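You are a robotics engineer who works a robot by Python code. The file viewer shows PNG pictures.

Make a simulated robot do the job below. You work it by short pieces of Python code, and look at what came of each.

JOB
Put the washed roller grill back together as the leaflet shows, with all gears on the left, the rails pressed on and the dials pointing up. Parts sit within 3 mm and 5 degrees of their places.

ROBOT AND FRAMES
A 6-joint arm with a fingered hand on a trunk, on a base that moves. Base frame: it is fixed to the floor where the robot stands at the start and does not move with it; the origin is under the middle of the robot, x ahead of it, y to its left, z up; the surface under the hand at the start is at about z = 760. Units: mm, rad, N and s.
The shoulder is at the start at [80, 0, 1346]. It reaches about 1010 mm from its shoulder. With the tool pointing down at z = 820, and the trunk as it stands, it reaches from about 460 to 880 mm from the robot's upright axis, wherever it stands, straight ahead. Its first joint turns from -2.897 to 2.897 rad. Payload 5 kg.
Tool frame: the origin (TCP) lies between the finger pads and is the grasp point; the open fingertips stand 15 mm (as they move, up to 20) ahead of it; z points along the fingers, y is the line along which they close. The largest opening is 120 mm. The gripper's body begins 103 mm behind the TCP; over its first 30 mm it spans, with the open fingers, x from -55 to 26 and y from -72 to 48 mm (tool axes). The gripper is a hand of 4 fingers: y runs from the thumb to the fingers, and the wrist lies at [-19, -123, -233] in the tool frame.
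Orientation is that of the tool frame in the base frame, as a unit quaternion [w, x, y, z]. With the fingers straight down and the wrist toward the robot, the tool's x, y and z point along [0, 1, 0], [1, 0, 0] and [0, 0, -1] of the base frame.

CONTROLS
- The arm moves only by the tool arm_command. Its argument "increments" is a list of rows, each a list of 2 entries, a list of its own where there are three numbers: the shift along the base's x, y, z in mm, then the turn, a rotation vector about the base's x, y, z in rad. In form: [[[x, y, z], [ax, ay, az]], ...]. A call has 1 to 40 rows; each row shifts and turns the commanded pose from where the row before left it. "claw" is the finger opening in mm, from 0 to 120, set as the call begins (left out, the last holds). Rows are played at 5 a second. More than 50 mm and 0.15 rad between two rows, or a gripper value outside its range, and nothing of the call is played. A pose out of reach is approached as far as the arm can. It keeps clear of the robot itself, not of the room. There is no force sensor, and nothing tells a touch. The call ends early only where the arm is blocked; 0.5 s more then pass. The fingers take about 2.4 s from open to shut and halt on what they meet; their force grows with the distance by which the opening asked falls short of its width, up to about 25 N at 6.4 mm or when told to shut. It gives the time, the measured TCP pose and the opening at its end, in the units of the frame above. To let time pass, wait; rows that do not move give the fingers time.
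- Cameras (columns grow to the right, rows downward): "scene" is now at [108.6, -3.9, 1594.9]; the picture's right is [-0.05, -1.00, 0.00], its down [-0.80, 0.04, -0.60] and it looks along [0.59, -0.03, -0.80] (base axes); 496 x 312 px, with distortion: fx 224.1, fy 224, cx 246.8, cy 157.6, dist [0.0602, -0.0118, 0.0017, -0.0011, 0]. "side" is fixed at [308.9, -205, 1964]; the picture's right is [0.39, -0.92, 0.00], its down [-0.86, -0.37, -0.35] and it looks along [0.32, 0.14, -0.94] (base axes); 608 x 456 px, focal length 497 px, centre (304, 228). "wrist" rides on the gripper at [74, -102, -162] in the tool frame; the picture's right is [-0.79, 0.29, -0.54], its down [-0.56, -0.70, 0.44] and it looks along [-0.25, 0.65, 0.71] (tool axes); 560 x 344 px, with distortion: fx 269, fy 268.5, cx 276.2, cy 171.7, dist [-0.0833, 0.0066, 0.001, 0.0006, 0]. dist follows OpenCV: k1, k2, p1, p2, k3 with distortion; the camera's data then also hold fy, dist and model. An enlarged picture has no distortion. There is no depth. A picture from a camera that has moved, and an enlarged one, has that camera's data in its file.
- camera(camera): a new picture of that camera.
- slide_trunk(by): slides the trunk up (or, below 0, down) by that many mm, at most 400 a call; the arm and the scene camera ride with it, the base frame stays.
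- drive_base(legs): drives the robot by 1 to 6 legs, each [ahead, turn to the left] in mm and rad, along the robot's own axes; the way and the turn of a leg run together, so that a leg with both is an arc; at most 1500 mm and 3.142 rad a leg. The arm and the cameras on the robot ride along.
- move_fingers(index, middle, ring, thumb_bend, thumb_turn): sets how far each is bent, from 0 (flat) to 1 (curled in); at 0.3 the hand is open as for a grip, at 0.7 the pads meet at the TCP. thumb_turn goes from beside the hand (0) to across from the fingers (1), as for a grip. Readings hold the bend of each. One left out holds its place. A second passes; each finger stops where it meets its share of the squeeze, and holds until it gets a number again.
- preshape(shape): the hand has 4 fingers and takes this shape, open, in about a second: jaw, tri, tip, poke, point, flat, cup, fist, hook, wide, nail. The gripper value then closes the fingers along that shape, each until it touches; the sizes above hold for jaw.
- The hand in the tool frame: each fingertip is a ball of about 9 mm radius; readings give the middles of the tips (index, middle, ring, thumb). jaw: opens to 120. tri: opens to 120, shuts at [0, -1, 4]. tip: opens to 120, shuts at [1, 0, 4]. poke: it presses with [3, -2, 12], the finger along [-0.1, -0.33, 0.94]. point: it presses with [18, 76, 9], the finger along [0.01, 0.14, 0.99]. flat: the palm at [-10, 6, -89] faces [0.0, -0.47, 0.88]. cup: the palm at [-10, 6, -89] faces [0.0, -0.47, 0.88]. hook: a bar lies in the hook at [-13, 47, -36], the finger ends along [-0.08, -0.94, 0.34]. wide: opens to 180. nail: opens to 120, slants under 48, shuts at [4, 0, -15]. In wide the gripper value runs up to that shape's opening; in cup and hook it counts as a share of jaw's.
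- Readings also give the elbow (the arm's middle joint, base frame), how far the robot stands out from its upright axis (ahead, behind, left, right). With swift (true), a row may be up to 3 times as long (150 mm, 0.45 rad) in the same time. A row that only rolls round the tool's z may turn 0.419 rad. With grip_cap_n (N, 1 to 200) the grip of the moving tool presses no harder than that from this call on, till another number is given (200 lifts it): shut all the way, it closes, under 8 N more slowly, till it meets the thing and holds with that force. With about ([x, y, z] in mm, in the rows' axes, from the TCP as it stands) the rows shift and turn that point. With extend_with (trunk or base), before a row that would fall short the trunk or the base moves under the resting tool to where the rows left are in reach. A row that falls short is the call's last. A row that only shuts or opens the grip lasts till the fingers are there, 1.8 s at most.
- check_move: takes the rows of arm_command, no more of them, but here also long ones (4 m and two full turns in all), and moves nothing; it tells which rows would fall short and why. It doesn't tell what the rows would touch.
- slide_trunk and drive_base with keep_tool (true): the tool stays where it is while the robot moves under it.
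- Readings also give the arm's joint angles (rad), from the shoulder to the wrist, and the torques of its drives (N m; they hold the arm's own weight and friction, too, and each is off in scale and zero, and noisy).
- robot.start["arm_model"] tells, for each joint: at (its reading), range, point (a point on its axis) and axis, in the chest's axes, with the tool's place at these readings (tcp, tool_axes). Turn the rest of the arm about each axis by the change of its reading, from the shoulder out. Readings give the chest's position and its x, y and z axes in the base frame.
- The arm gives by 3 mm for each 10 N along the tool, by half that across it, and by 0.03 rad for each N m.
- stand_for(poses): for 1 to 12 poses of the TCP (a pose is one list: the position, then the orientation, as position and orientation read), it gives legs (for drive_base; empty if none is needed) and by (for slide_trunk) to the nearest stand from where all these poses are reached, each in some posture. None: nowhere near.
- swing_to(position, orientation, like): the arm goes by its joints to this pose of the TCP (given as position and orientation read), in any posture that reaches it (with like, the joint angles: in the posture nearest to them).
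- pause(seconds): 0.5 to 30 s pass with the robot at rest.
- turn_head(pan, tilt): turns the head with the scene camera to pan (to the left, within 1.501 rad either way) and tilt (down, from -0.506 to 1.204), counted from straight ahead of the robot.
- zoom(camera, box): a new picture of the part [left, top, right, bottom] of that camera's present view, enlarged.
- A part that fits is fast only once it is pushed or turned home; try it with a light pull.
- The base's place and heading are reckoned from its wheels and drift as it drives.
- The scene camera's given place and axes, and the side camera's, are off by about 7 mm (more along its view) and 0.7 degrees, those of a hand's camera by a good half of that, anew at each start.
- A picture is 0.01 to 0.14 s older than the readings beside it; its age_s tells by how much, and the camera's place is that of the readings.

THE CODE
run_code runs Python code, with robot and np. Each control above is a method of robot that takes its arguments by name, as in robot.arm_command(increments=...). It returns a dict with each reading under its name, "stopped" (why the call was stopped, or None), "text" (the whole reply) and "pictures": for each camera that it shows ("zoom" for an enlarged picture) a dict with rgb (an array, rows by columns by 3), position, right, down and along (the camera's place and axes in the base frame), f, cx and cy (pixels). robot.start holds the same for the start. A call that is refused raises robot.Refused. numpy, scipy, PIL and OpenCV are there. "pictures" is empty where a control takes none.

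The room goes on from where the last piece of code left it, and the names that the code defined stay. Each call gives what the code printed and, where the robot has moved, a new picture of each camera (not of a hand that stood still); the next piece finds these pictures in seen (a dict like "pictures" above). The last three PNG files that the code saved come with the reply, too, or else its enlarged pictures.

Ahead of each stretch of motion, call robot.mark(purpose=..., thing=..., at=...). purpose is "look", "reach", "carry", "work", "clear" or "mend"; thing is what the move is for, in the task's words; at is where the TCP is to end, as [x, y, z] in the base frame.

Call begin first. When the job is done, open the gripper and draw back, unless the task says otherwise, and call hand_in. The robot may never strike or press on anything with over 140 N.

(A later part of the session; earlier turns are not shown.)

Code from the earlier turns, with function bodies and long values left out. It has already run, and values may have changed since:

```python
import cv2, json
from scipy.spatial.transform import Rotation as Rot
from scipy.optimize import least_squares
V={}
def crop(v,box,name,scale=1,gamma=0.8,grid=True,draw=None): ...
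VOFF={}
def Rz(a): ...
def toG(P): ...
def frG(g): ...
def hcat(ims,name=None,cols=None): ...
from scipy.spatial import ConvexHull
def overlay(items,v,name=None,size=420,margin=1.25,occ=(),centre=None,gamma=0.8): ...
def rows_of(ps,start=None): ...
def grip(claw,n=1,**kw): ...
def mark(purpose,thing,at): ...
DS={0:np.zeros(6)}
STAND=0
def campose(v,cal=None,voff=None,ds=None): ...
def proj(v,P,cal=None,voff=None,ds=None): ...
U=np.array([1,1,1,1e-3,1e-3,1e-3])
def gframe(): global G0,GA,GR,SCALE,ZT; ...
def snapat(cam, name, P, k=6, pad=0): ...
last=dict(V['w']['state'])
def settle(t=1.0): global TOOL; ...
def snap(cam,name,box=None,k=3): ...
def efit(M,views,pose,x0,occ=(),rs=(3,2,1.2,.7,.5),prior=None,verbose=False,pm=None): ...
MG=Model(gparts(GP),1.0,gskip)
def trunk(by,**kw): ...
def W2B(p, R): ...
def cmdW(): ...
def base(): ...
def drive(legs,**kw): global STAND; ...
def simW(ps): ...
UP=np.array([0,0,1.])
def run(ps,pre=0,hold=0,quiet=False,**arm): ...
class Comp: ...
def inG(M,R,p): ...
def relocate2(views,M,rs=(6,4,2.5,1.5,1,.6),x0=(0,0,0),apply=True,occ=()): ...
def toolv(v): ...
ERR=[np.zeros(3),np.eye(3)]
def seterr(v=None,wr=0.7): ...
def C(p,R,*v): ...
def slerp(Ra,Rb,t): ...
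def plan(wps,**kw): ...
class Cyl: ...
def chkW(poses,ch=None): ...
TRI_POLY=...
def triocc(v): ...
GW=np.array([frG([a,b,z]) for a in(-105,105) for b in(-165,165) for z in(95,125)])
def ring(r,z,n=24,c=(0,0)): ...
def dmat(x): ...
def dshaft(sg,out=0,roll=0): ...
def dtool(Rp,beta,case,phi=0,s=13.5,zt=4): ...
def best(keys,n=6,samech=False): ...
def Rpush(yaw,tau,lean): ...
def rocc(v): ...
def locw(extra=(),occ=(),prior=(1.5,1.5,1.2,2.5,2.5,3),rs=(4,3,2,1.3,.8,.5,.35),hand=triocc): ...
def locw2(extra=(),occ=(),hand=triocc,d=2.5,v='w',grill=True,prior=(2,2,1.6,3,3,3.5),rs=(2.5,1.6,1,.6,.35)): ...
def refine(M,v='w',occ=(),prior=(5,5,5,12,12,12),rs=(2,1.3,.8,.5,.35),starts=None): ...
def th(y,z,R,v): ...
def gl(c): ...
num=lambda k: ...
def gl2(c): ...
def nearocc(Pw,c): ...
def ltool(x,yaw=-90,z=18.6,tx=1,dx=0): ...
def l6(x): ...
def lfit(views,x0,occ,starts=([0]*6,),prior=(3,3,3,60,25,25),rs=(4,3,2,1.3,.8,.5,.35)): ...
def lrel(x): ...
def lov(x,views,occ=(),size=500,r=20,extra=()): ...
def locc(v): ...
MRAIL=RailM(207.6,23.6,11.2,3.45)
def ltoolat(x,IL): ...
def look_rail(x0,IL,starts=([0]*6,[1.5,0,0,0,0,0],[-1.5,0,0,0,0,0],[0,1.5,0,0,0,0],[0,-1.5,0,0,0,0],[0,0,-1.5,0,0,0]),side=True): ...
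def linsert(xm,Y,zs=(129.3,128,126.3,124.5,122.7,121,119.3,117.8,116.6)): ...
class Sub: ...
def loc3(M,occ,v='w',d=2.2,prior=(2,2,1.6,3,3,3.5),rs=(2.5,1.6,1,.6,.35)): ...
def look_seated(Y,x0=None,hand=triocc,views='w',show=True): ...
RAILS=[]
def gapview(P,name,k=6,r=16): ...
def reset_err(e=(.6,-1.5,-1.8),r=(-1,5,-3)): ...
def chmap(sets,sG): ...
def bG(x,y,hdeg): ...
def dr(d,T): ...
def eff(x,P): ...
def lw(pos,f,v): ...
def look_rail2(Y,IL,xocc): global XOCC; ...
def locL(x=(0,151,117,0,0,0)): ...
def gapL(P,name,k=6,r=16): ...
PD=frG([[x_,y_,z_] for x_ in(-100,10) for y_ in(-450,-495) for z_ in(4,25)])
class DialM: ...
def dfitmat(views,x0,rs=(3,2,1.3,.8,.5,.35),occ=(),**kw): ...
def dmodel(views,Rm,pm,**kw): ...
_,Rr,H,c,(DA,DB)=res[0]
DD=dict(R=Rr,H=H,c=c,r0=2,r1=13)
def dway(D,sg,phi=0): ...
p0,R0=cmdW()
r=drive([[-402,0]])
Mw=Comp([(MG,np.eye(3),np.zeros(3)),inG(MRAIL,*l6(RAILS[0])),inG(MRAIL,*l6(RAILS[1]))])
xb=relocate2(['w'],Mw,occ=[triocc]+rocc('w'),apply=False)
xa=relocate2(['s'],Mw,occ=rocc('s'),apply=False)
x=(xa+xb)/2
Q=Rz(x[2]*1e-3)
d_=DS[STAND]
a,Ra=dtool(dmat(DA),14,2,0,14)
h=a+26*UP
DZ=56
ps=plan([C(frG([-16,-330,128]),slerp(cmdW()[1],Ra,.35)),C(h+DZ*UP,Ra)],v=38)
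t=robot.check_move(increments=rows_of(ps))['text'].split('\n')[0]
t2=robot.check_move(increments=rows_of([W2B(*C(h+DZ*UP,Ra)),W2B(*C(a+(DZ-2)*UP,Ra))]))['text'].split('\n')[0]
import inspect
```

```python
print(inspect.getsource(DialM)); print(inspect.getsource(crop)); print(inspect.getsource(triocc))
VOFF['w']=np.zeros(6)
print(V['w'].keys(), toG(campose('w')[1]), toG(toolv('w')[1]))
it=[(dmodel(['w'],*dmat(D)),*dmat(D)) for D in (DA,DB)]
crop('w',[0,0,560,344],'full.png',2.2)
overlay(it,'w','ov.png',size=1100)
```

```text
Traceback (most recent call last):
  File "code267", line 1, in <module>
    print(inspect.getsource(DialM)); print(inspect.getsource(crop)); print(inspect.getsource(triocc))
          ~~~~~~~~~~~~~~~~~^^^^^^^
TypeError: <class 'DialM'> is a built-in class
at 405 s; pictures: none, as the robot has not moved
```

```python
VOFF['w']=np.zeros(6)
print(V['w'].keys(), toG(campose('w')[1]), toG(toolv('w')[1]))
it=[(dmodel(['w'],*dmat(D)),*dmat(D)) for D in (DA,DB)]
crop('w',[0,0,560,344],'full.png',2.2)
overlay(it,'w','ov.png',size=1100)
```

```text
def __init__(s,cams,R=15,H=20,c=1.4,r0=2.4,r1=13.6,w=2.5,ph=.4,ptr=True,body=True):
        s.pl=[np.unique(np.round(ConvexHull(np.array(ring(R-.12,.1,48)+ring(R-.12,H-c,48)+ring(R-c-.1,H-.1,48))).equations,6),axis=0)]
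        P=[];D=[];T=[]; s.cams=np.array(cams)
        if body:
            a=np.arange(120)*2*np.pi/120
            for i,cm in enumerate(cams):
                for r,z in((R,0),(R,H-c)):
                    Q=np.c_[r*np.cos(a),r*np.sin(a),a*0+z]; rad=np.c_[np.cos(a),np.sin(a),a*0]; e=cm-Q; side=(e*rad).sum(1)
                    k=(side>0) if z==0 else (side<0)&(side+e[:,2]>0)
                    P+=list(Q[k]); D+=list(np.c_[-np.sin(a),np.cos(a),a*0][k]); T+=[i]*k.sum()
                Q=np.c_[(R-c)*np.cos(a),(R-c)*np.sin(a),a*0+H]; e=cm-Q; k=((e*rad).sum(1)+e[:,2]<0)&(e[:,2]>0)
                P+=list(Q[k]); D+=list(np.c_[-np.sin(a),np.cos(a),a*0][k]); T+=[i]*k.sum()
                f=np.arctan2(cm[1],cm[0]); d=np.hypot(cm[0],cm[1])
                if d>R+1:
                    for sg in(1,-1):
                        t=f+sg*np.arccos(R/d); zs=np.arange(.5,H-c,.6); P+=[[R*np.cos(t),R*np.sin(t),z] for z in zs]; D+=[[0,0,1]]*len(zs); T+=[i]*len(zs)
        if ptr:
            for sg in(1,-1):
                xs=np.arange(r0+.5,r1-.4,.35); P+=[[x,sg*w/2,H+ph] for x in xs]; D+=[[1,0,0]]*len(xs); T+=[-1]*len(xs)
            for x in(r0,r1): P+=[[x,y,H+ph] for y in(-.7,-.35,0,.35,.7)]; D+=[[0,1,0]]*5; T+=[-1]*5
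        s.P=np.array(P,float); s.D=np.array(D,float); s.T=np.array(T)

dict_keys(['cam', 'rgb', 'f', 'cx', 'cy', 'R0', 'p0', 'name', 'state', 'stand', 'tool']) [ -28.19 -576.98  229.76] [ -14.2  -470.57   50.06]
at 405 s; pictures: full.png, ov.png
```

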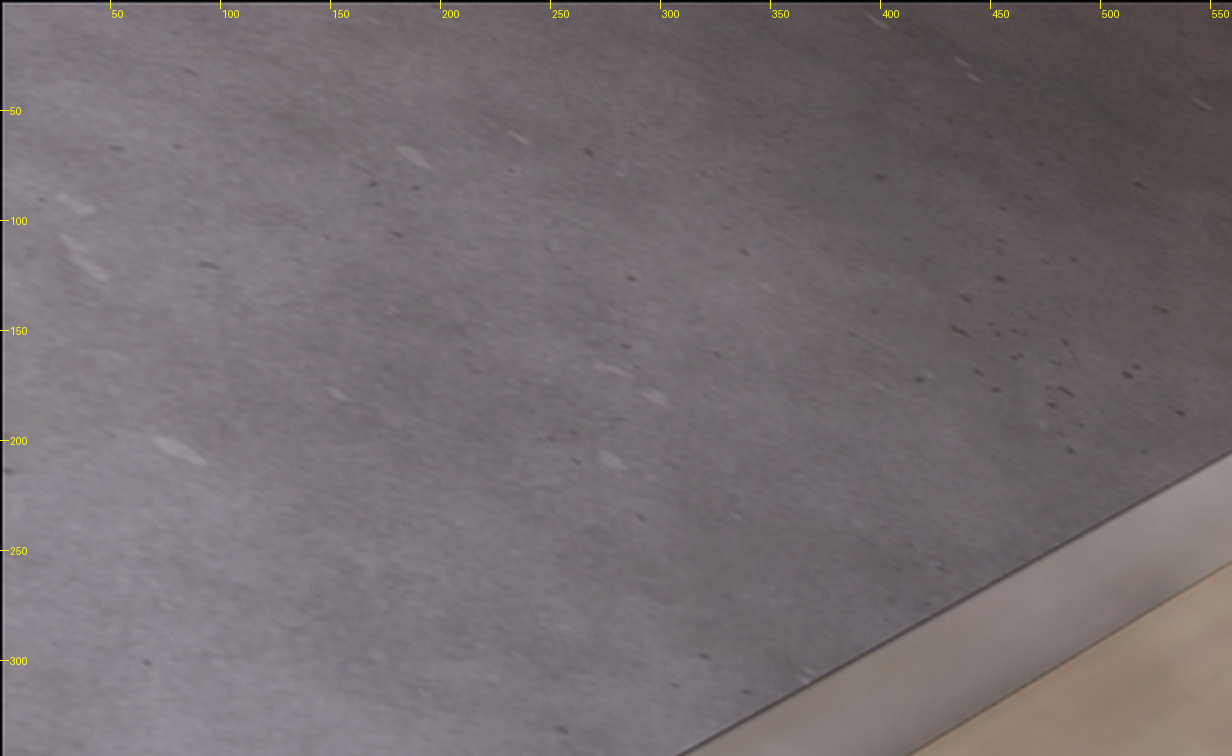

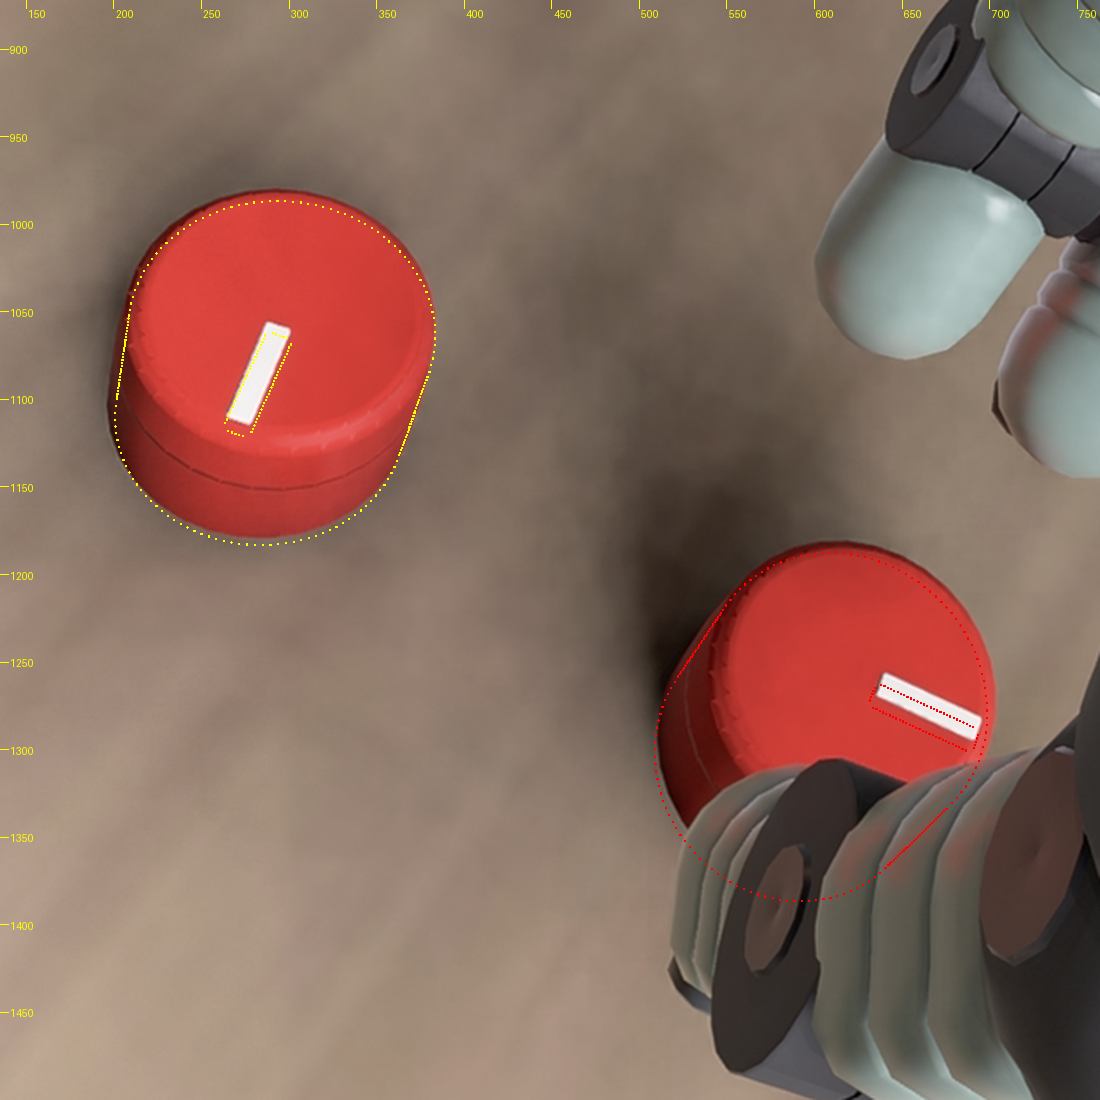

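```python
crop('w',None,'full.png',0.5)
print(V['w']['rgb'].shape,V['w']['f'])
from matplotlib.path import Path as _P
```

```text
(1551, 1136, 3) 1345.0
Traceback (most recent call last):
  File "code269", line 3, in <module>
    from matplotlib.path import Path as _P
ModuleNotFoundError: No module named 'matplotlib'
at 405 s; pictures: full.png
```

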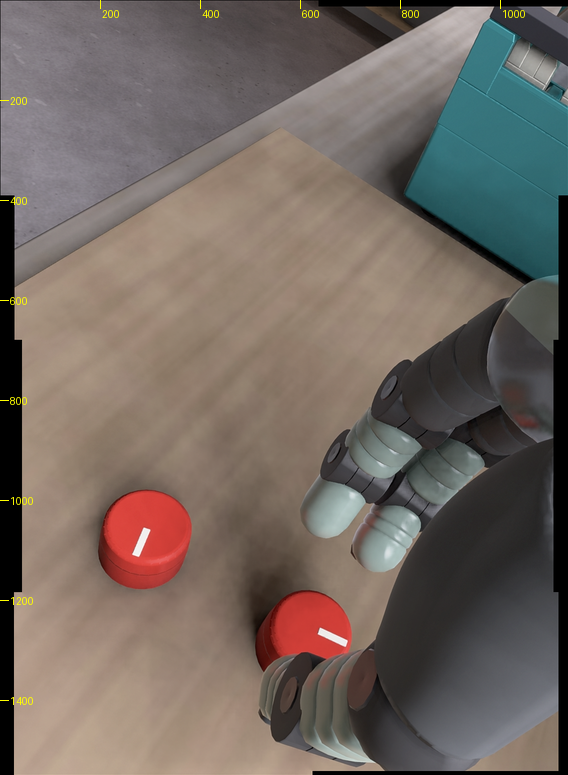

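```python
print(TRI_POLY)
for Rr,H in [(14,19),(14,20),(14.25,19.5),(14.25,20),(14.5,19),(14.5,19.5),(14.5,20),(15,20)]:
    x=dfitmat(['w'],DB,R=Rr,H=H,ptr=False); print(Rr,H,x,round(efit.q,2))
```

```text
[[700.  60.]
 [350.  88.]
 [300. 130.]
 [268. 165.]
 [252. 190.]
 [252. 210.]
 [270. 228.]
 [241. 245.]
 [240. 275.]
 [280. 300.]
 [320. 300.]
 [400. 255.]
 [480. 400.]
 [700. 400.]]
14 19 [     -76.91     -471.96 -1062433.84] 0.13
14 20 [ -76.72 -472.52  -71.68] 0.12
14.25 19.5 [    -77.04    -471.92 -147673.2 ] 0.13
14.25 20 [  -77.08  -471.99 -4033.44] 0.18
14.5 19 [ -77.23 -471.7  1006.83] 0.21
14.5 19.5 [ -77.29 -471.84  -75.92] 0.25
14.5 20 [    -77.45    -471.93 -118873.65] 0.27
15 20 [    -77.31    -472.31 -305000.79] 0.28
at 405 s; pictures: none, as the robot has not moved
```

```python
from scipy.ndimage import map_coordinates,gaussian_filter
def redpts(v,R,p,r=2.0,n=140,poly=None,dd=None):
    # sub-pixel outline of the red dial along normals of the predicted silhouette
    hull=silh(v,R,p,**(dd or {})); seg=np.roll(hull,-1,0)-hull; L=np.linalg.norm(seg,axis=1); s=np.r_[0,np.cumsum(L)]; t=np.linspace(0,s[-1],n,endpoint=False); i=np.searchsorted(s,t,'right')-1
    q=hull[i]+seg[i]*((t-s[i])/L[i])[:,None]; nn=np.c_[seg[i,1],-seg[i,0]]/L[i,None]; nn*=np.sign(((q-q.mean(0))*nn).sum(1))[:,None]
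    Rc,pc=campose(v); k=V[v]['f']/((p-pc)@Rc[:,2]); ts=np.linspace(-r*k,r*k,61); P=q[:,None]+nn[:,None]*ts[None,:,None]
    im=V[v]['rgb'].astype(np.float32); S=np.stack([map_coordinates(im[...,c],[P[...,1]-.5,P[...,0]-.5],order=1,mode='nearest') for c in range(3)],-1)
    red=(S[...,0]-(S[...,1]+S[...,2])/2)/(S.sum(-1)/3+12); out=[]
    for j in range(n):
        a=red[j]; 
        if a[:5].mean()<0.75 or a[-5:].mean()>0.55: continue
        m=np.argmax(a<(a[:5].mean()+a[-5:].mean())/2); w=max(3,int(3.0/(ts[1]-ts[0]))); i0,i1=max(m-w,0),min(m+w,60)
        d=S[j,i1]-S[j,i0]; f=(S[j,i0:i1+1]-S[j,i0])@d/(d@d+1e-6); tt=ts[i1]-np.trapezoid(np.clip(f,0,1),ts[i0:i1+1]); out.append(q[j]+nn[j]*tt)
    out=np.array(out)
    if poly is not None: out=out[[cv2.pointPolygonTest(np.float32(poly),(float(a),float(b)),False)<0 for a,b in out]]
    return out
DS_=dict(Rd=14.5,H=20,c=1.5,cb=1.0)
def silh(v,R,p,**kw):
    k={**DS_,**kw}; Rd,H,c,cb=k['Rd'],k['H'],k['c'],k['cb']; P=[]
    for t in np.radians([0,30,60,90]): P+=ring(Rd-c+c*np.cos(t),H-c+c*np.sin(t),72)+ring(Rd-cb+cb*np.cos(t),cb-cb*np.sin(t),72)
    uv=proj(v,np.array(P)@R.T+p); return uv[ConvexHull(uv).vertices]
def sdist(v,pts,R,p,**kw):
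    h=silh(v,R,p,**kw); seg=np.roll(h,-1,0)-h; nn=np.c_[seg[:,1],-seg[:,0]]; nn/=np.linalg.norm(nn,axis=1)[:,None]+1e-12
    Rc,pc=campose(v); return ((pts[:,None]-h[None])*nn[None]).sum(-1).max(1)/(V[v]['f']/((p-pc)@Rc[:,2]))
pB=redpts('w',*dmat(DB)); pA=redpts('w',*dmat(DA),poly=[[480,1400],[520,1335],[570,1300],[720,1300],[720,1500]]); print(len(pB),len(pA))
def res(x):
    k=dict(Rd=x[4],H=x[5],c=x[6],cb=x[7]); return np.r_[sdist('w',pA,*dmat([x[0],x[1],0]),**k),sdist('w',pB,*dmat([x[2],x[3],0]),**k)]
s=least_squares(res,[DA[0],DA[1],DB[0],DB[1],14.5,20,1.5,1],loss='soft_l1',f_scale=.05,diff_step=None,x_scale=1); print(s.x,np.abs(s.fun).mean(),np.sqrt(np.diag(np.linalg.pinv(s.jac.T@s.jac)))*.05)
def dr(d,f):
    for q in f(np.r_[pA,pB]): d.ellipse([q[0]-1,q[1]-1,q[0]+1,q[1]+1],fill=(0,255,0))
crop('w',[170,950,730,1400],'o.png',2.2,draw=dr)
```

```text
140 81
[ -12.36 -469.61  -77.69 -471.43   14.58   17.63    0.28   -0.48] 0.05314186241056618 [0.01 0.03 0.01 0.02 0.02 0.22 0.32 0.03]
at 405 s; pictures: o.png
```

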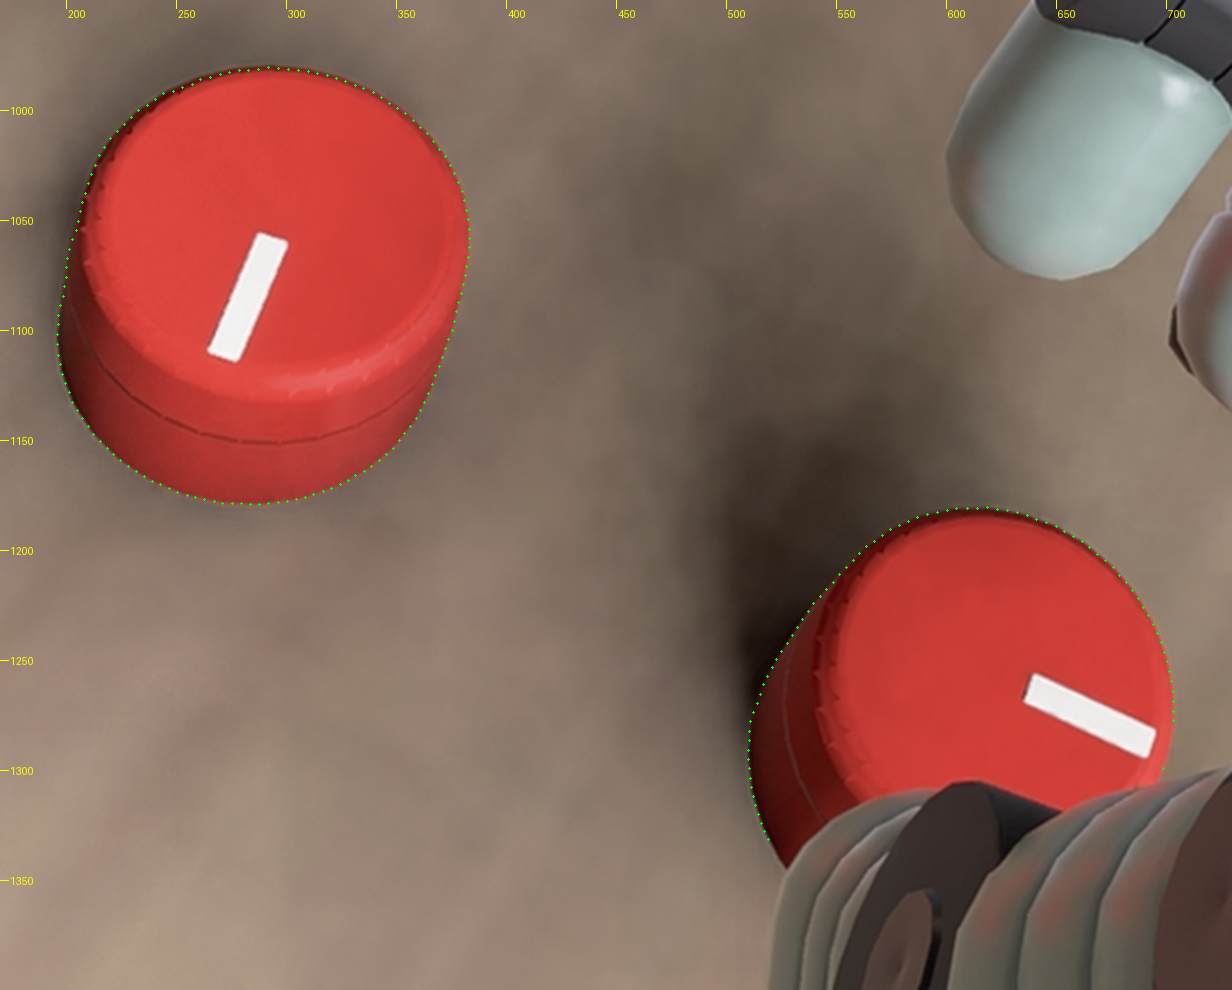

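```python
def ptrfit(v,R,p,H=20.2):
    # white pointer bar: pixels -> dial face plane
    c=proj(v,p+R[:,2]*H); Rc,pc=campose(v); k=V[v]['f']/((p-pc)@Rc[:,2]); h=int(16*k); x0,y0=max(int(c[0]-h),0),max(int(c[1]-h),0)
    im=V[v]['rgb'][y0:y0+2*h,x0:x0+2*h].astype(float); yy,xx=np.mgrid[:im.shape[0],:im.shape[1]]; uv=np.stack([xx+x0+.5,yy+y0+.5],-1)
    d=np.concatenate([(uv-[V[v]['cx'],V[v]['cy']])/V[v]['f'],np.ones(xx.shape+(1,))],-1)@Rc.T@R; o=(pc-p)@R; q=o+d*((H-o[2])/d[...,2])[...,None]; rr=np.hypot(q[...,0],q[...,1])
    g=im[...,1]; red=(im[...,0]-g)/(im[...,0]+5); ins=rr<13.6; face=ins&(red>0.55); g0=np.median(g[face])
    near=cv2.dilate(face.astype(np.uint8),np.ones((int(3.2*k)|1,)*2,np.uint8))>0
    m=(ins&near&(red<0.3)&(g>g0*1.8)&(im[...,0]>=g*0.98)).astype(np.uint8); n,lab,st,_=cv2.connectedComponentsWithStats(m); j=1+st[1:,4].argmax(); m=lab==j
    g1=np.median(g[m]); w=np.clip((g-g0)/(g1-g0),0,1)*(cv2.dilate(m.astype(np.uint8),np.ones((5,5),np.uint8))>0); w[w<.1]=0; Q=q[w>0][:,:2]; w=w[w>0]; mu=(Q*w[:,None]).sum(0)/w.sum(); ev,E=np.linalg.eigh((Q-mu).T@((Q-mu)*w[:,None])/w.sum()); a=E[:,1]*np.sign(E[:,1]@mu)
    return dict(ang=np.degrees(np.arctan2(a[1],a[0])),angc=np.degrees(np.arctan2(mu[1],mu[0])),rc=mu@a,off=a[0]*mu[1]-a[1]*mu[0],L=np.sqrt(12*ev[1]),w=np.sqrt(12*ev[0]))
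for H in(18,19,20,21):
    def res(x):
        k=dict(Rd=x[4],H=H,c=x[5],cb=0.01); return np.r_[sdist('w',pA,*dmat([x[0],x[1],0]),**k),sdist('w',pB,*dmat([x[2],x[3],0]),**k)]
    s=least_squares(res,[DA[0],DA[1],DB[0],DB[1],14.5,2],loss='soft_l1',f_scale=.05); print(H,s.x,np.abs(s.fun).mean().round(3))
    for xy in(s.x[:2],s.x[2:4]): print('   ',{k:round(float(a),2) for k,a in ptrfit('w',*dmat([*xy,0]),H+.2).items()})
overlay([(MG,GR,G0)],'w','o.png',size=1000,centre=frG(np.array([[-105,-165,10],[-60,-165,130],[0,-165,0]])),occ=[triocc('w')])
```

```text
18 [ -12.39 -469.77  -77.62 -471.58   14.91    1.31] 0.085
    {'ang': 9.61, 'angc': 15.17, 'rc': 7.73, 'off': 0.75, 'L': 10.59, 'w': 2.61}
    {'ang': -72.5, 'angc': -73.55, 'rc': 6.52, 'off': -0.12, 'L': 10.85, 'w': 2.42}
19 [ -12.38 -469.77  -77.63 -471.57   14.93    2.66] 0.075
    {'ang': 9.61, 'angc': 11.52, 'rc': 7.52, 'off': 0.25, 'L': 10.54, 'w': 2.6}
    {'ang': -72.5, 'angc': -72.84, 'rc': 7.06, 'off': -0.04, 'L': 10.8, 'w': 2.41}
20 [ -12.39 -469.77  -77.63 -471.57   14.93    3.98] 0.073
    {'ang': 9.61, 'angc': 7.65, 'rc': 7.33, 'off': -0.25, 'L': 10.48, 'w': 2.59}
    {'ang': -72.5, 'angc': -72.24, 'rc': 7.58, 'off': 0.04, 'L': 10.75, 'w': 2.4}
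21 [ -12.41 -469.75  -77.63 -471.57   14.93    5.31] 0.079
    {'ang': 9.61, 'angc': 3.5, 'rc': 7.15, 'off': -0.76, 'L': 10.43, 'w': 2.57}
    {'ang': -72.5, 'angc': -71.72, 'rc': 8.11, 'off': 0.11, 'L': 10.7, 'w': 2.38}
at 405 s; pictures: o.png
```

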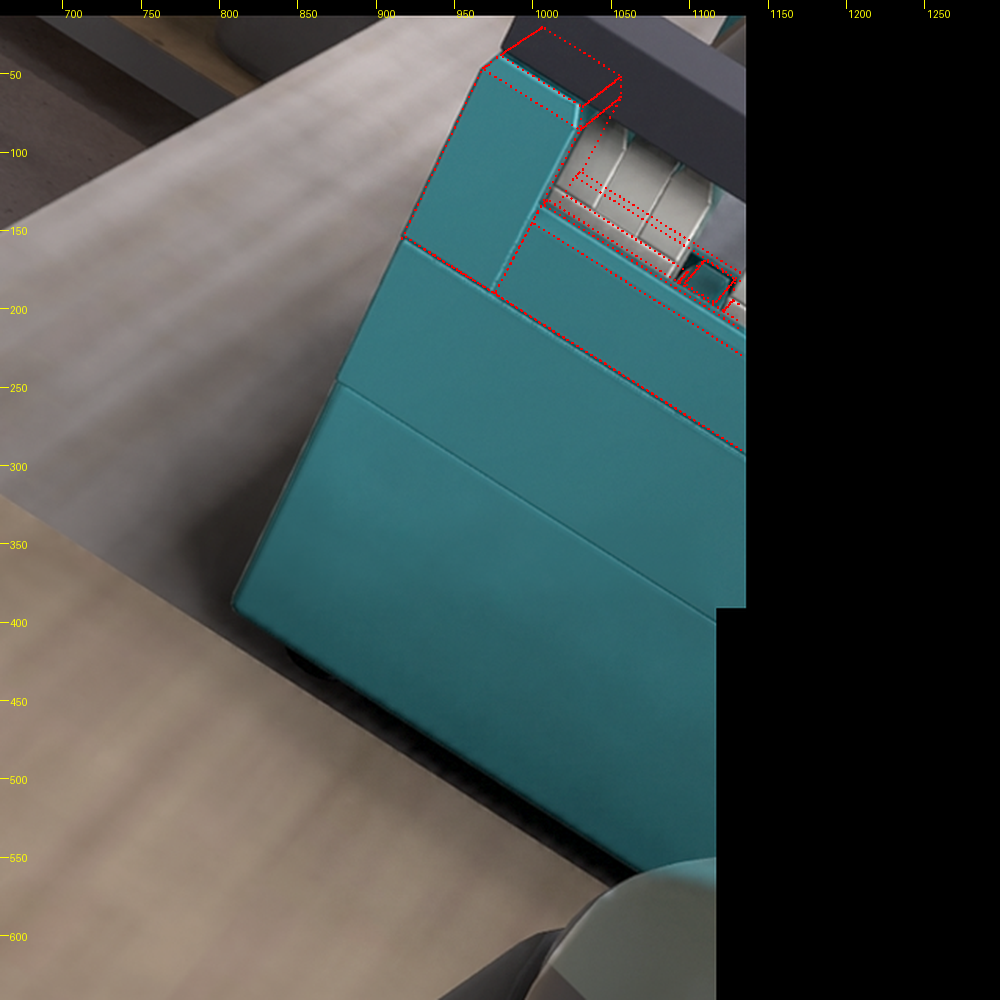

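```python
DS_.update(Rd=14.95,H=19.55,c=3.4,cb=0.01)
DA=np.array([-12.39,-469.77,9.6]); DB=np.array([-77.63,-471.57,-72.5])
seterr('w')
print(V['w']['state'].keys() if isinstance(V['w']['state'],dict) else type(V['w']['state']))
st=V['w']['state']; print(st.get('fingertips'),st.get('bend'))
```

```text
err G [ 4.48 -0.13  1.72] [ 3.78 -8.67 -8.77]
dict_keys(['stopped', 'time', 'position', 'orientation', 'width', 'shape', 'bend', 'fingertips', 'joint angles', 'joint torques', 'elbow', 'trunk travel left (down, up)', 'robot x, y, heading', 'stands out', 'chest position', 'chest axes', 'head pan, tilt'])
[[10.9, 28.8, 4.8], [-11.3, 29.2, 3.9], [-32.8, -9.8, -64.6], [0.4, -29.5, 4.2]] [0.56, 0.57, 0.95, 0.57, 1.0]
at 405 s; pictures: none, as the robot has not moved
```

```python
def dgrasp(Rp,beta,s=13.5,phi=0):
    p,R=dtool(Rp,beta,2,phi,s,zt=4.5); return p-1.35*R[:,1],R
a,Ra=dgrasp(dmat(DA),14); print(toG(a),toG(toolv('w')[1]), Rot.from_matrix(Ra@toolv('w')[0].T).as_rotvec()@GR*1e3)
ps=plan([C(a+12*UP,Ra,14),C(a,Ra,8)],blend=5); print(robot.check_move(increments=rows_of(ps))['text'][:300])
h,Rh=dgrasp(dshaft(1,32),14)
g=toG(a)
W=[(a,Ra),(a+22*UP,Ra),(frG([g[0]-35,g[1]+25,70]),slerp(Ra,Rh,.2)),(frG([-150,-330,85]),slerp(Ra,Rh,.62)),(frG([-175,-100,75]),slerp(Ra,Rh,.9)),(h+GR@[-8,-25,12],Rh),(h,Rh),dgrasp(dshaft(1,-6),14)]
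print(chkW([C(*w) for w in W])); 
ps2=plan([C(*w) for w in W]); print(toG(h))
for p,R in ps2[::3]:
    pw,Rw=p,R
m,el,q=simW(ps2); print(np.round(m,2)); print(np.round(q[::3],2))
```

```text
[ -11.09 -470.92   21.87] [ -14.2  -470.57   50.06] [-0.89  2.99 -2.27]
4 rows, least margin 0.13 at 0
every row is in reach
fingertips at the last pose, as now bent (base frame): [[720.0, -445.0, 783.0], [740.0, -439.0, 779.0], [787.0, -465.0, 841.0], [746.0, -498.0, 782.0]]
every row is in reach
20 rows, least margin 0.06 at 2
[-154.87  103.65   28.79]
[0.19 0.07 0.06 0.08 0.15 0.24 0.36 0.45 0.4  0.43 0.49 0.57 0.67 0.79 0.95 1.12 1.2  0.94 0.66 0.58]
[0.45 0.62 0.35]
at 405 s; pictures: scene, wrist, side
```

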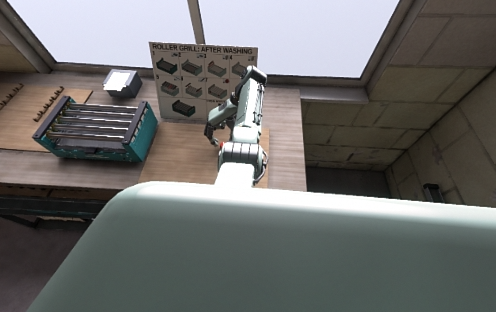

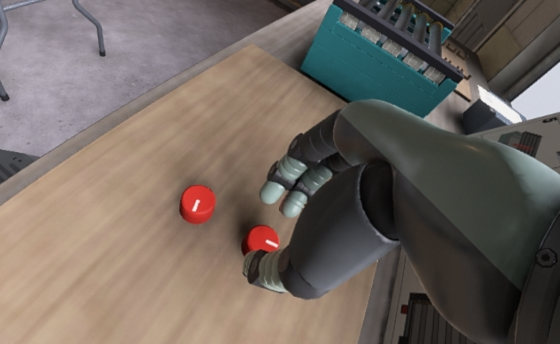

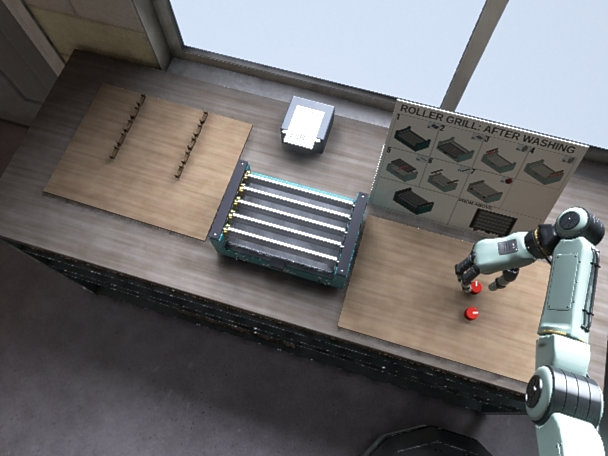

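```python
robot.mark(purpose='reach',thing='dial',at=[float(x) for x in W2B(a,Ra)[0]])
run(ps)
snap('wrist','w',[150,130,380,330],5); VOFF['w']=np.zeros(6)
def dloc(v,Ds,polys=None):
    # camera shift from dials lying on the mat
    VOFF[v]=np.zeros(6)
    for r in(4,1.5):
        pts=[redpts(v,*dmat(D),r=r) for D in Ds]
        def res(x):
            VOFF[v]=np.r_[x,0,0,0]; return np.r_[np.concatenate([sdist(v,q,*dmat(D)) for q,D in zip(pts,Ds)])/0.1,x/3]
        s=least_squares(res,VOFF[v][:3].copy(),loss='cauchy',f_scale=1,diff_step=None); res(s.x)
    print('cam shift G',s.x@GR,'n',[len(q) for q in pts],'med',np.median(np.abs(s.fun))*.1); return pts
pts=dloc('w',[DB]); Rt,pt=toolv('w'); print('tool',toG(pt),'goal',toG(a),Rot.from_matrix(Rt@Ra.T).as_rotvec()@GR*1e3)
def showd(v,Rps,name='o.png',size=1000,mg=2.2,pts=None):
    hs=[silh(v,*Rp) for Rp in Rps]; al=np.concatenate(hs); c=(al.min(0)+al.max(0))/2; hh=(al.max(0)-al.min(0)).max()/2*mg
    def dr(d,f):
        for h_,(R,p) in zip(hs,Rps):
            for q in f(np.r_[h_,proj(v,np.array([[x,0,19.7] for x in(0,1,2,13,14)])@R.T+p)]): d.ellipse([q[0]-.8,q[1]-.8,q[0]+.8,q[1]+.8],fill=(255,255,0))
        if pts is not None:
            for q in f(pts): d.ellipse([q[0]-.8,q[1]-.8,q[0]+.8,q[1]+.8],fill=(0,255,0))
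    b=[int(c[0]-hh),int(c[1]-hh)]; return crop(v,b+[b[0]+int(2*hh),b[1]+int(2*hh)],name,size/int(2*hh),draw=dr)
showd('w',[dmat(DA),dmat(DB)],mg=1.4)
```

```text
t 406.1 stop None pos [ 737.7 -468.9  786.6] G [ -10.82 -469.87   22.25] err [ 5.01 -0.61  2.1 ] [  5.9  -10.78  -1.74] w 39.4 chest [165.1, -703.5, 1287.0]
cam shift G [-1.32  0.49  0.73] n [140] med 0.026848079833582172
tool [ -15.52 -470.08   50.79] goal [ -11.09 -470.92   21.87] [ 0.89 -2.99  2.27]
at 406 s; pictures: scene, wrist, side, o.png
```

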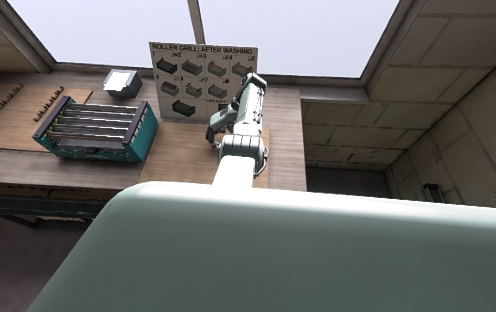

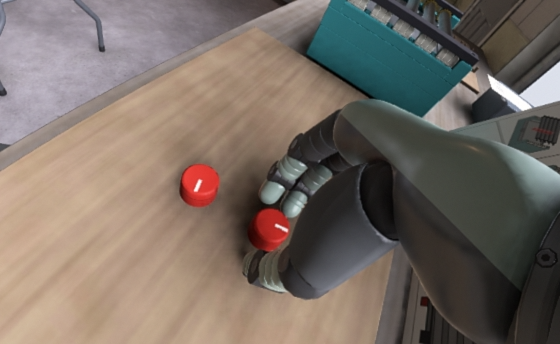

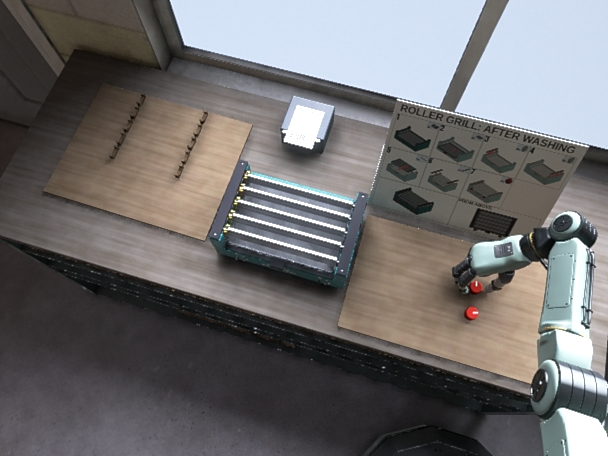

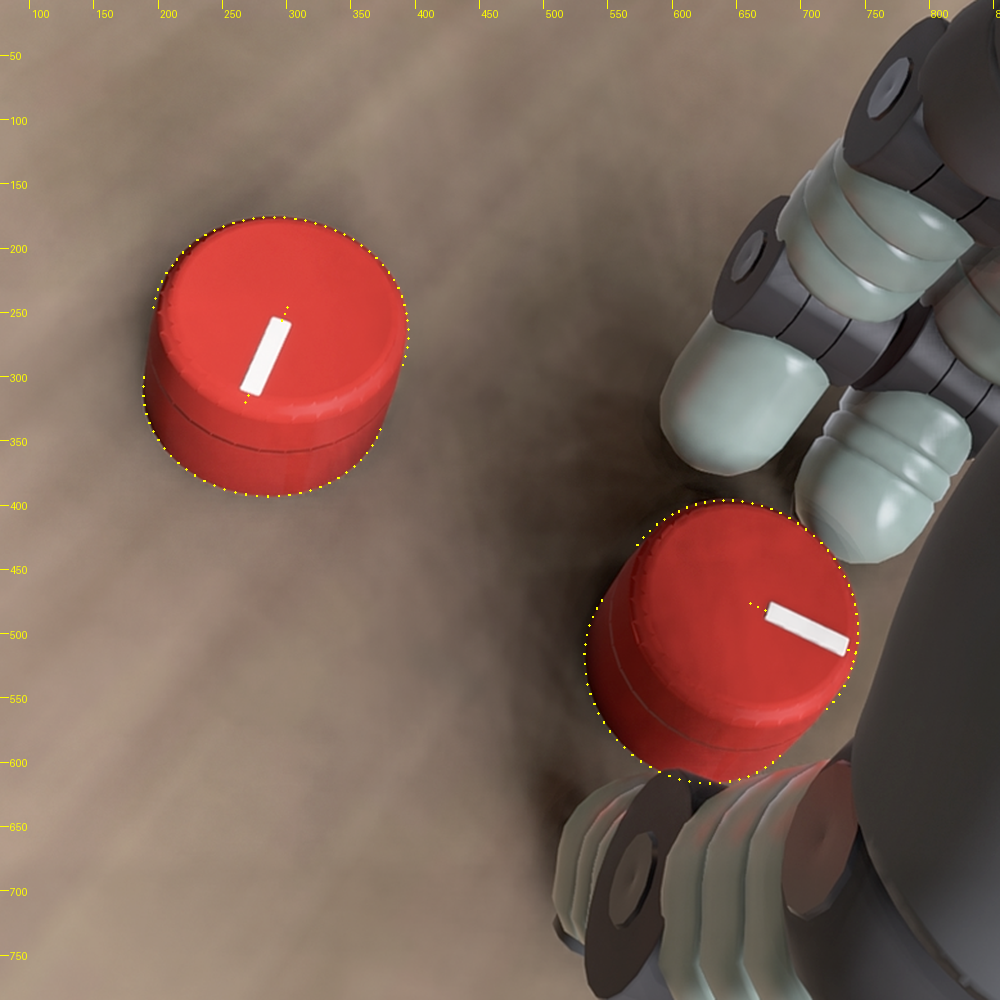

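```python
def wsnap(box=(150,130,380,330),k=5,name='w'):
    settle(0.6); snap('wrist',name,list(box),k); VOFF[name]=np.zeros(6)
wsnap()
pts=dloc('w',[DA,DB]); Rt,pt=toolv('w'); print('tool',toG(pt),'goal',toG(a),Rot.from_matrix(Rt@Ra.T).as_rotvec()@GR*1e3)
print('tips G',toG(np.array(last['fingertips'])@Rt.T+pt)-[DA[0],DA[1],4])
```

```text
cam shift G [-1.38  0.55  0.54] n [135, 140] med 0.05799007377879004
tool [ -11.64 -471.23   21.85] goal [ -11.09 -470.92   21.87] [ 3.03 -4.53  4.93]
tips G [[-15.74  24.9   15.84]
 [  5.64  29.04  11.45]
 [ 48.94  -3.14  72.81]
 [  4.45 -30.75  13.8 ]]
at 406 s; pictures: 2533_zoom.png, 2534_zoom.png, 2535_zoom.png
```

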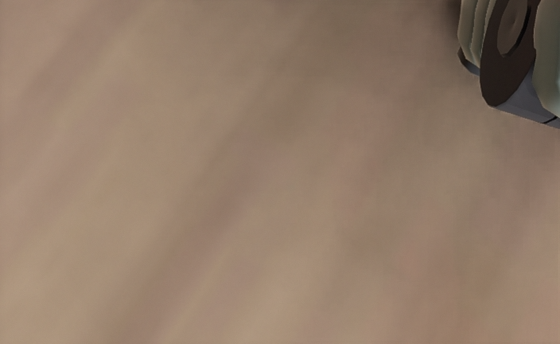

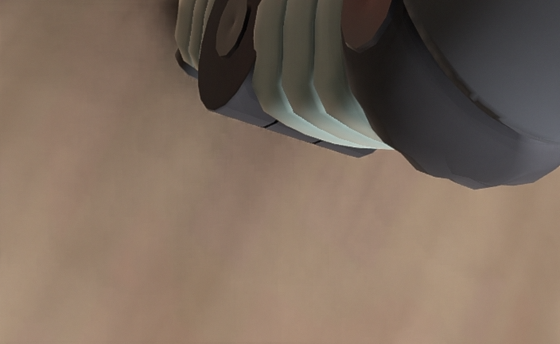

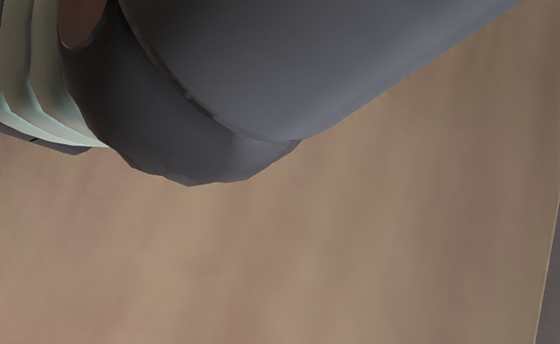

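```python
seterr('w')
grip(0,1,grip_cap_n=12)
wsnap((200,150,340,300),6)
def dhand(v,Rp0,poly=None,rs=(3,1.5,1),prior=(2,2,2,120,120),usep=True,show=True):
    R0,p0=Rp0; c=np.array([0,0,12.])
    def pose(x):
        R=R0@Rot.from_rotvec([x[3]*1e-3,x[4]*1e-3,0]).as_matrix(); return R,p0+R0@(c+x[:3])-R@c
    x=np.zeros(5)
    for r in rs:
        pts=redpts(v,*pose(x),r=r,n=200,poly=poly); R,p=pose(x); pf=ptrfit(v,R,p,19.75)
        an=np.radians(pf['ang']); ax=np.array([np.cos(an),np.sin(an),0]); ay=np.array([-ax[1],ax[0],0]); uvp=proj(v,p+R@(ax*pf['rc']+ay*pf['off']+[0,0,19.75])); k=V[v]['f']/np.linalg.norm(p-campose(v)[1])
        def res(y):
            R,p=pose(y); e=sdist(v,pts,R,p)/0.08; e=np.sign(e)*np.sqrt(np.log1p(e**2))*.5
            return np.r_[e,(proj(v,p+R@(ax*7.4+[0,0,19.75]))-uvp)/k/0.1*usep,y/np.array(prior)]
        s=least_squares(res,x,x_scale=[1,1,1,50,50]); x=s.x
    R,p=pose(x); pf=ptrfit(v,R,p,19.75); R=R@Rz(np.radians(pf['ang'])); e=sdist(v,pts,R,p)
    print('x',x,'sd',np.sqrt(np.diag(np.linalg.pinv(s.jac.T@s.jac))),'n',len(pts),'in',(np.abs(e)<.12).sum(),{k:round(float(a),2) for k,a in pf.items()})
    if show: showd(v,[(R,p)],pts=pts,mg=1.8)
    return R,p
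Rd,pd_=dhand('w',dmat(DA)); Rt,pt=toolv('w'); print('in hand',(pd_-pt)@Rt,'\n',Rt.T@Rd)
```

```text
err G [ 3.93 -0.44  1.7 ] [  5.7  -10.58  -1.22]
t 407.6 stop None pos [ 738.1 -468.9  786.8] G [ -10.42 -469.91   22.45] err [ 5.41 -0.61  2.3 ] [  9.36 -10.54  -6.44] w 21.4 chest [165.1, -703.4, 1286.9]
[[11.9, 18.5, 5.7], [-10.5, 20.6, 4.2], [-33.4, -8.1, -71.4], [-0.7, -20.2, 2.4]] [0.63, 0.63, 0.98, 0.63, 1.0]
x [ 1.71 -0.64 -0.73 -7.04  6.49] sd [0.06 0.21 0.3  9.64 5.85] n 137 in 97 {'ang': 2.8, 'angc': 2.77, 'rc': 7.33, 'off': -0.0, 'L': 10.49, 'w': 2.55}
in hand [-3.75  1.61 17.81] 
 [[-0.97  0.04  0.23]
 [ 0.04  1.    0.01]
 [-0.23  0.02 -0.97]]
at 408 s; pictures: scene, wrist, side, o.png
```

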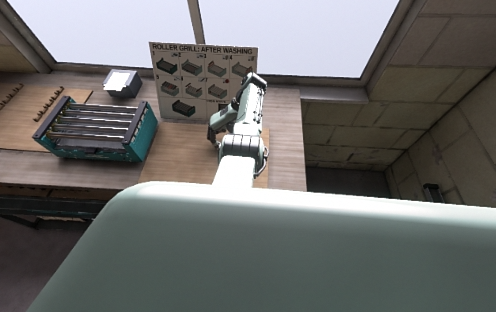

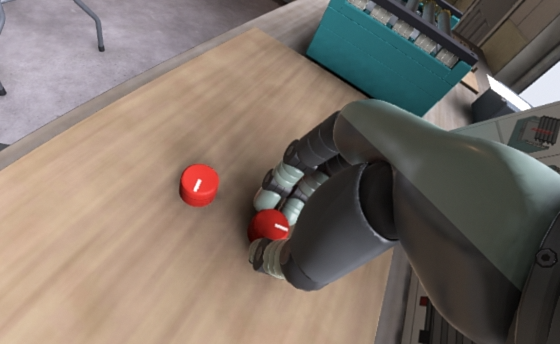

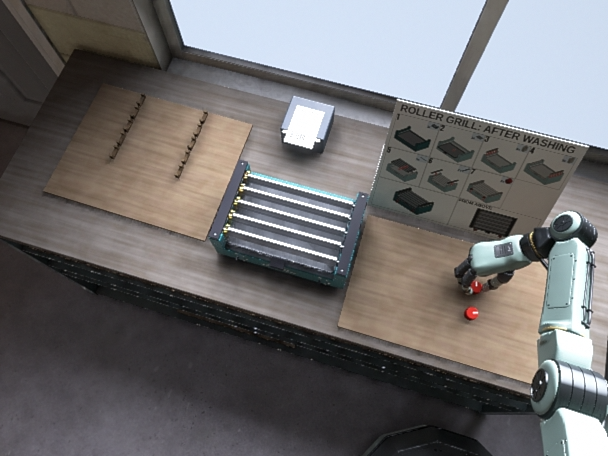

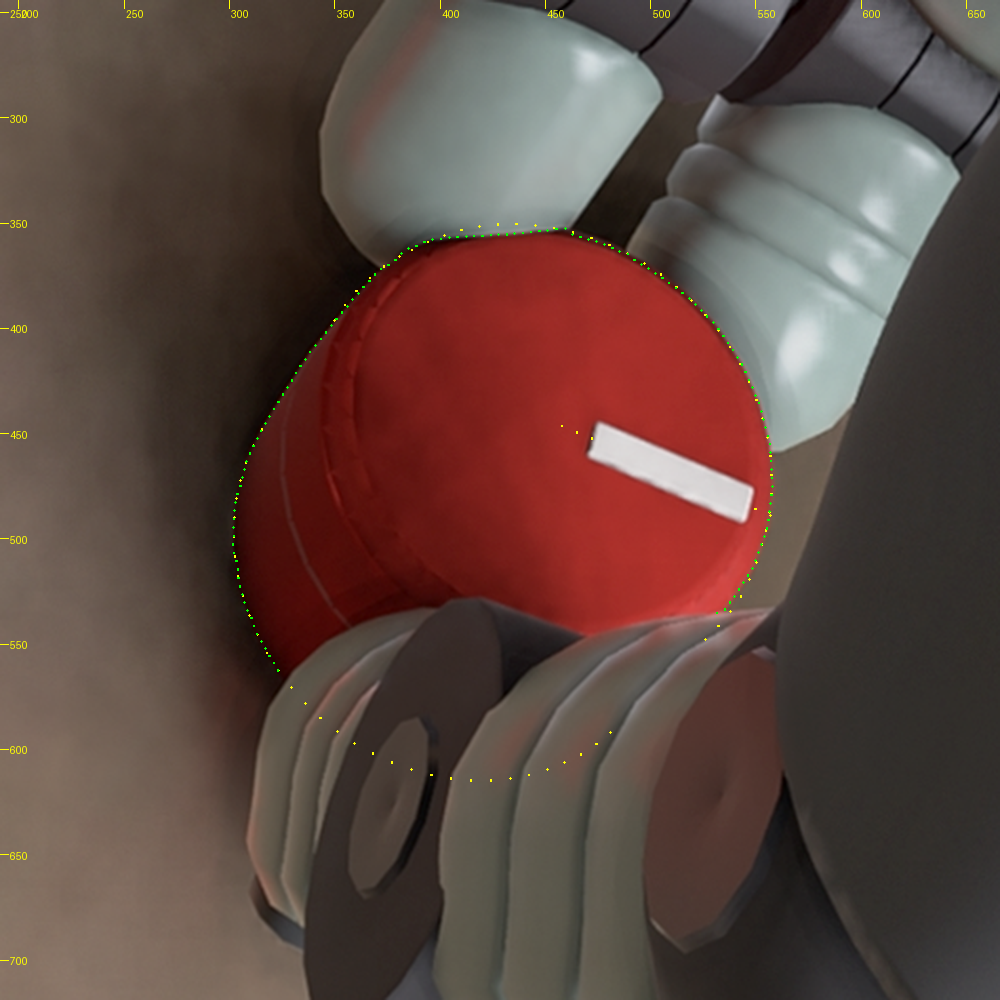

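```python
def sethand(v,Rd,pd_):
    global RH,PH
    Rt,pt=toolv(v); RH=Rt.T@Rd; PH=(pd_-pt)@Rt; print('PH',PH,'tilt',np.degrees(np.arcsin(RH[0,2])),np.degrees(np.arcsin(RH[1,2])),'ptr',np.degrees(np.arcsin(RH[1,0])))
def dheld(v): Rt,pt=toolv(v); return Rt@RH,pt+Rt@PH
def tfor(Rp,d=(0,0,0)): R=Rp[0]@RH.T; return Rp[1]+GR@np.array(d,float)-R@PH,R
sethand('w',Rd,pd_)
h,Rh=tfor(dshaft(1,30),(0,0,23)); g=toG(a)
W=[C(a+22*UP,Ra,22),C(frG([g[0]-35,g[1]+25,72]),slerp(Ra,Rh,.2)),C(frG([-150,-330,88]),slerp(Ra,Rh,.62)),C(frG([-178,-100,80]),slerp(Ra,Rh,.92)),C(frG([-172,50,64]),Rh),C(h,Rh,30)]
ps=plan(W); print(toG(h)); t=robot.check_move(increments=rows_of(ps))['text']; print(t[:200])
if t.startswith('every row'):
    mark('carry','dial',W2B(*tfor(dshaft(1,0)))[0]); run(ps)
```

```text
PH [-3.75  1.61 17.81] tilt 13.281691596907118 0.5399875786894479 ptr 2.5530285166490145
20 rows, least margin 0.06 at 2
[-153.18  103.2    51.06]
every row is in reach
fingertips at the last pose, as now bent (base frame): [[537.0, 106.0, 803.0], [541.0, 108.0, 825.0], [477.0, 69.0, 862.0], [543.0, 67.0, 814.0]]
t 413.2 stop None pos [536.8  86.4 814.8] G [-152.06  103.51   50.45] err [ 6.11 -1.37  1.09] [ 9.83 -5.02  3.86] w 21.4 chest [165.3, -703.1, 1286.9]
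at 413 s; pictures: scene, wrist, side
```

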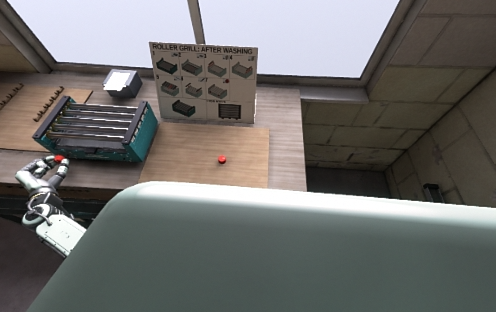

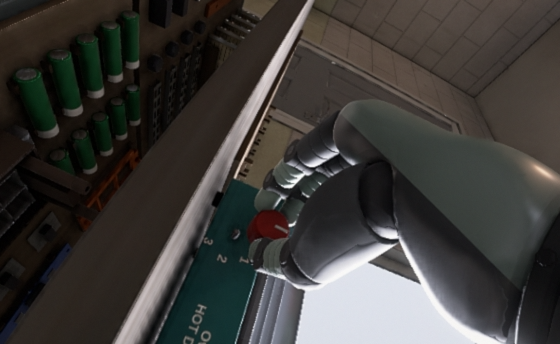

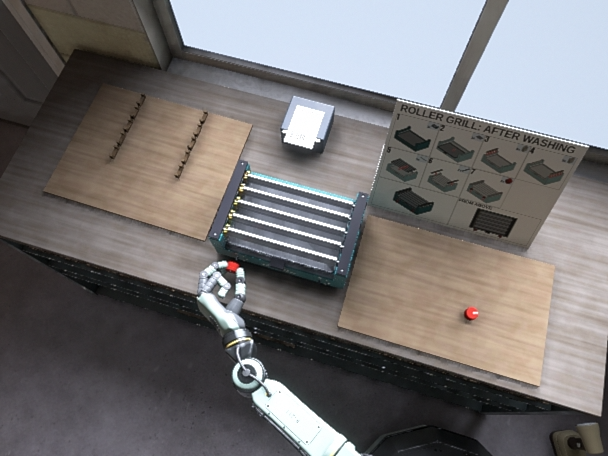

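```python
wsnap((150,150,340,344),6)
crop('w',None,'full.png',1.0,gamma=0.55)
Rd,pd_=dhand('w',dheld('w')); sethand('w',Rd,pd_); print(toG(pd_),GR.T@Rd)
snapat('side','d',frG(np.array([[-190,60,30],[-95,170,30]])),6); VOFF['d']=VOFF['dB'].copy(); 
snapat('scene','s',frG(np.array([[-190,60,30],[-95,170,30],[-105,60,80]])),6); VOFF['s']=np.zeros(6)
hcat([crop('d',None,None,1),crop('s',None,None,1)],'ds.png')
```

```text
x [ 0.39 -0.26 -0.8   0.77 33.24] sd [0.07 0.21 0.31 9.49 6.35] n 130 in 90 {'ang': -1.67, 'angc': -1.54, 'rc': 7.31, 'off': 0.02, 'L': 10.79, 'w': 2.48}
PH [-3.94  1.36 18.58] tilt 11.377185498966613 0.5802314321219192 ptr 0.8627551771953171
[-132.27  104.13   49.97] [[ 0.03 -0.   -1.  ]
 [-0.03  1.   -0.01]
 [ 1.    0.03  0.03]]
at 413 s; pictures: full.png, o.png, ds.png
```

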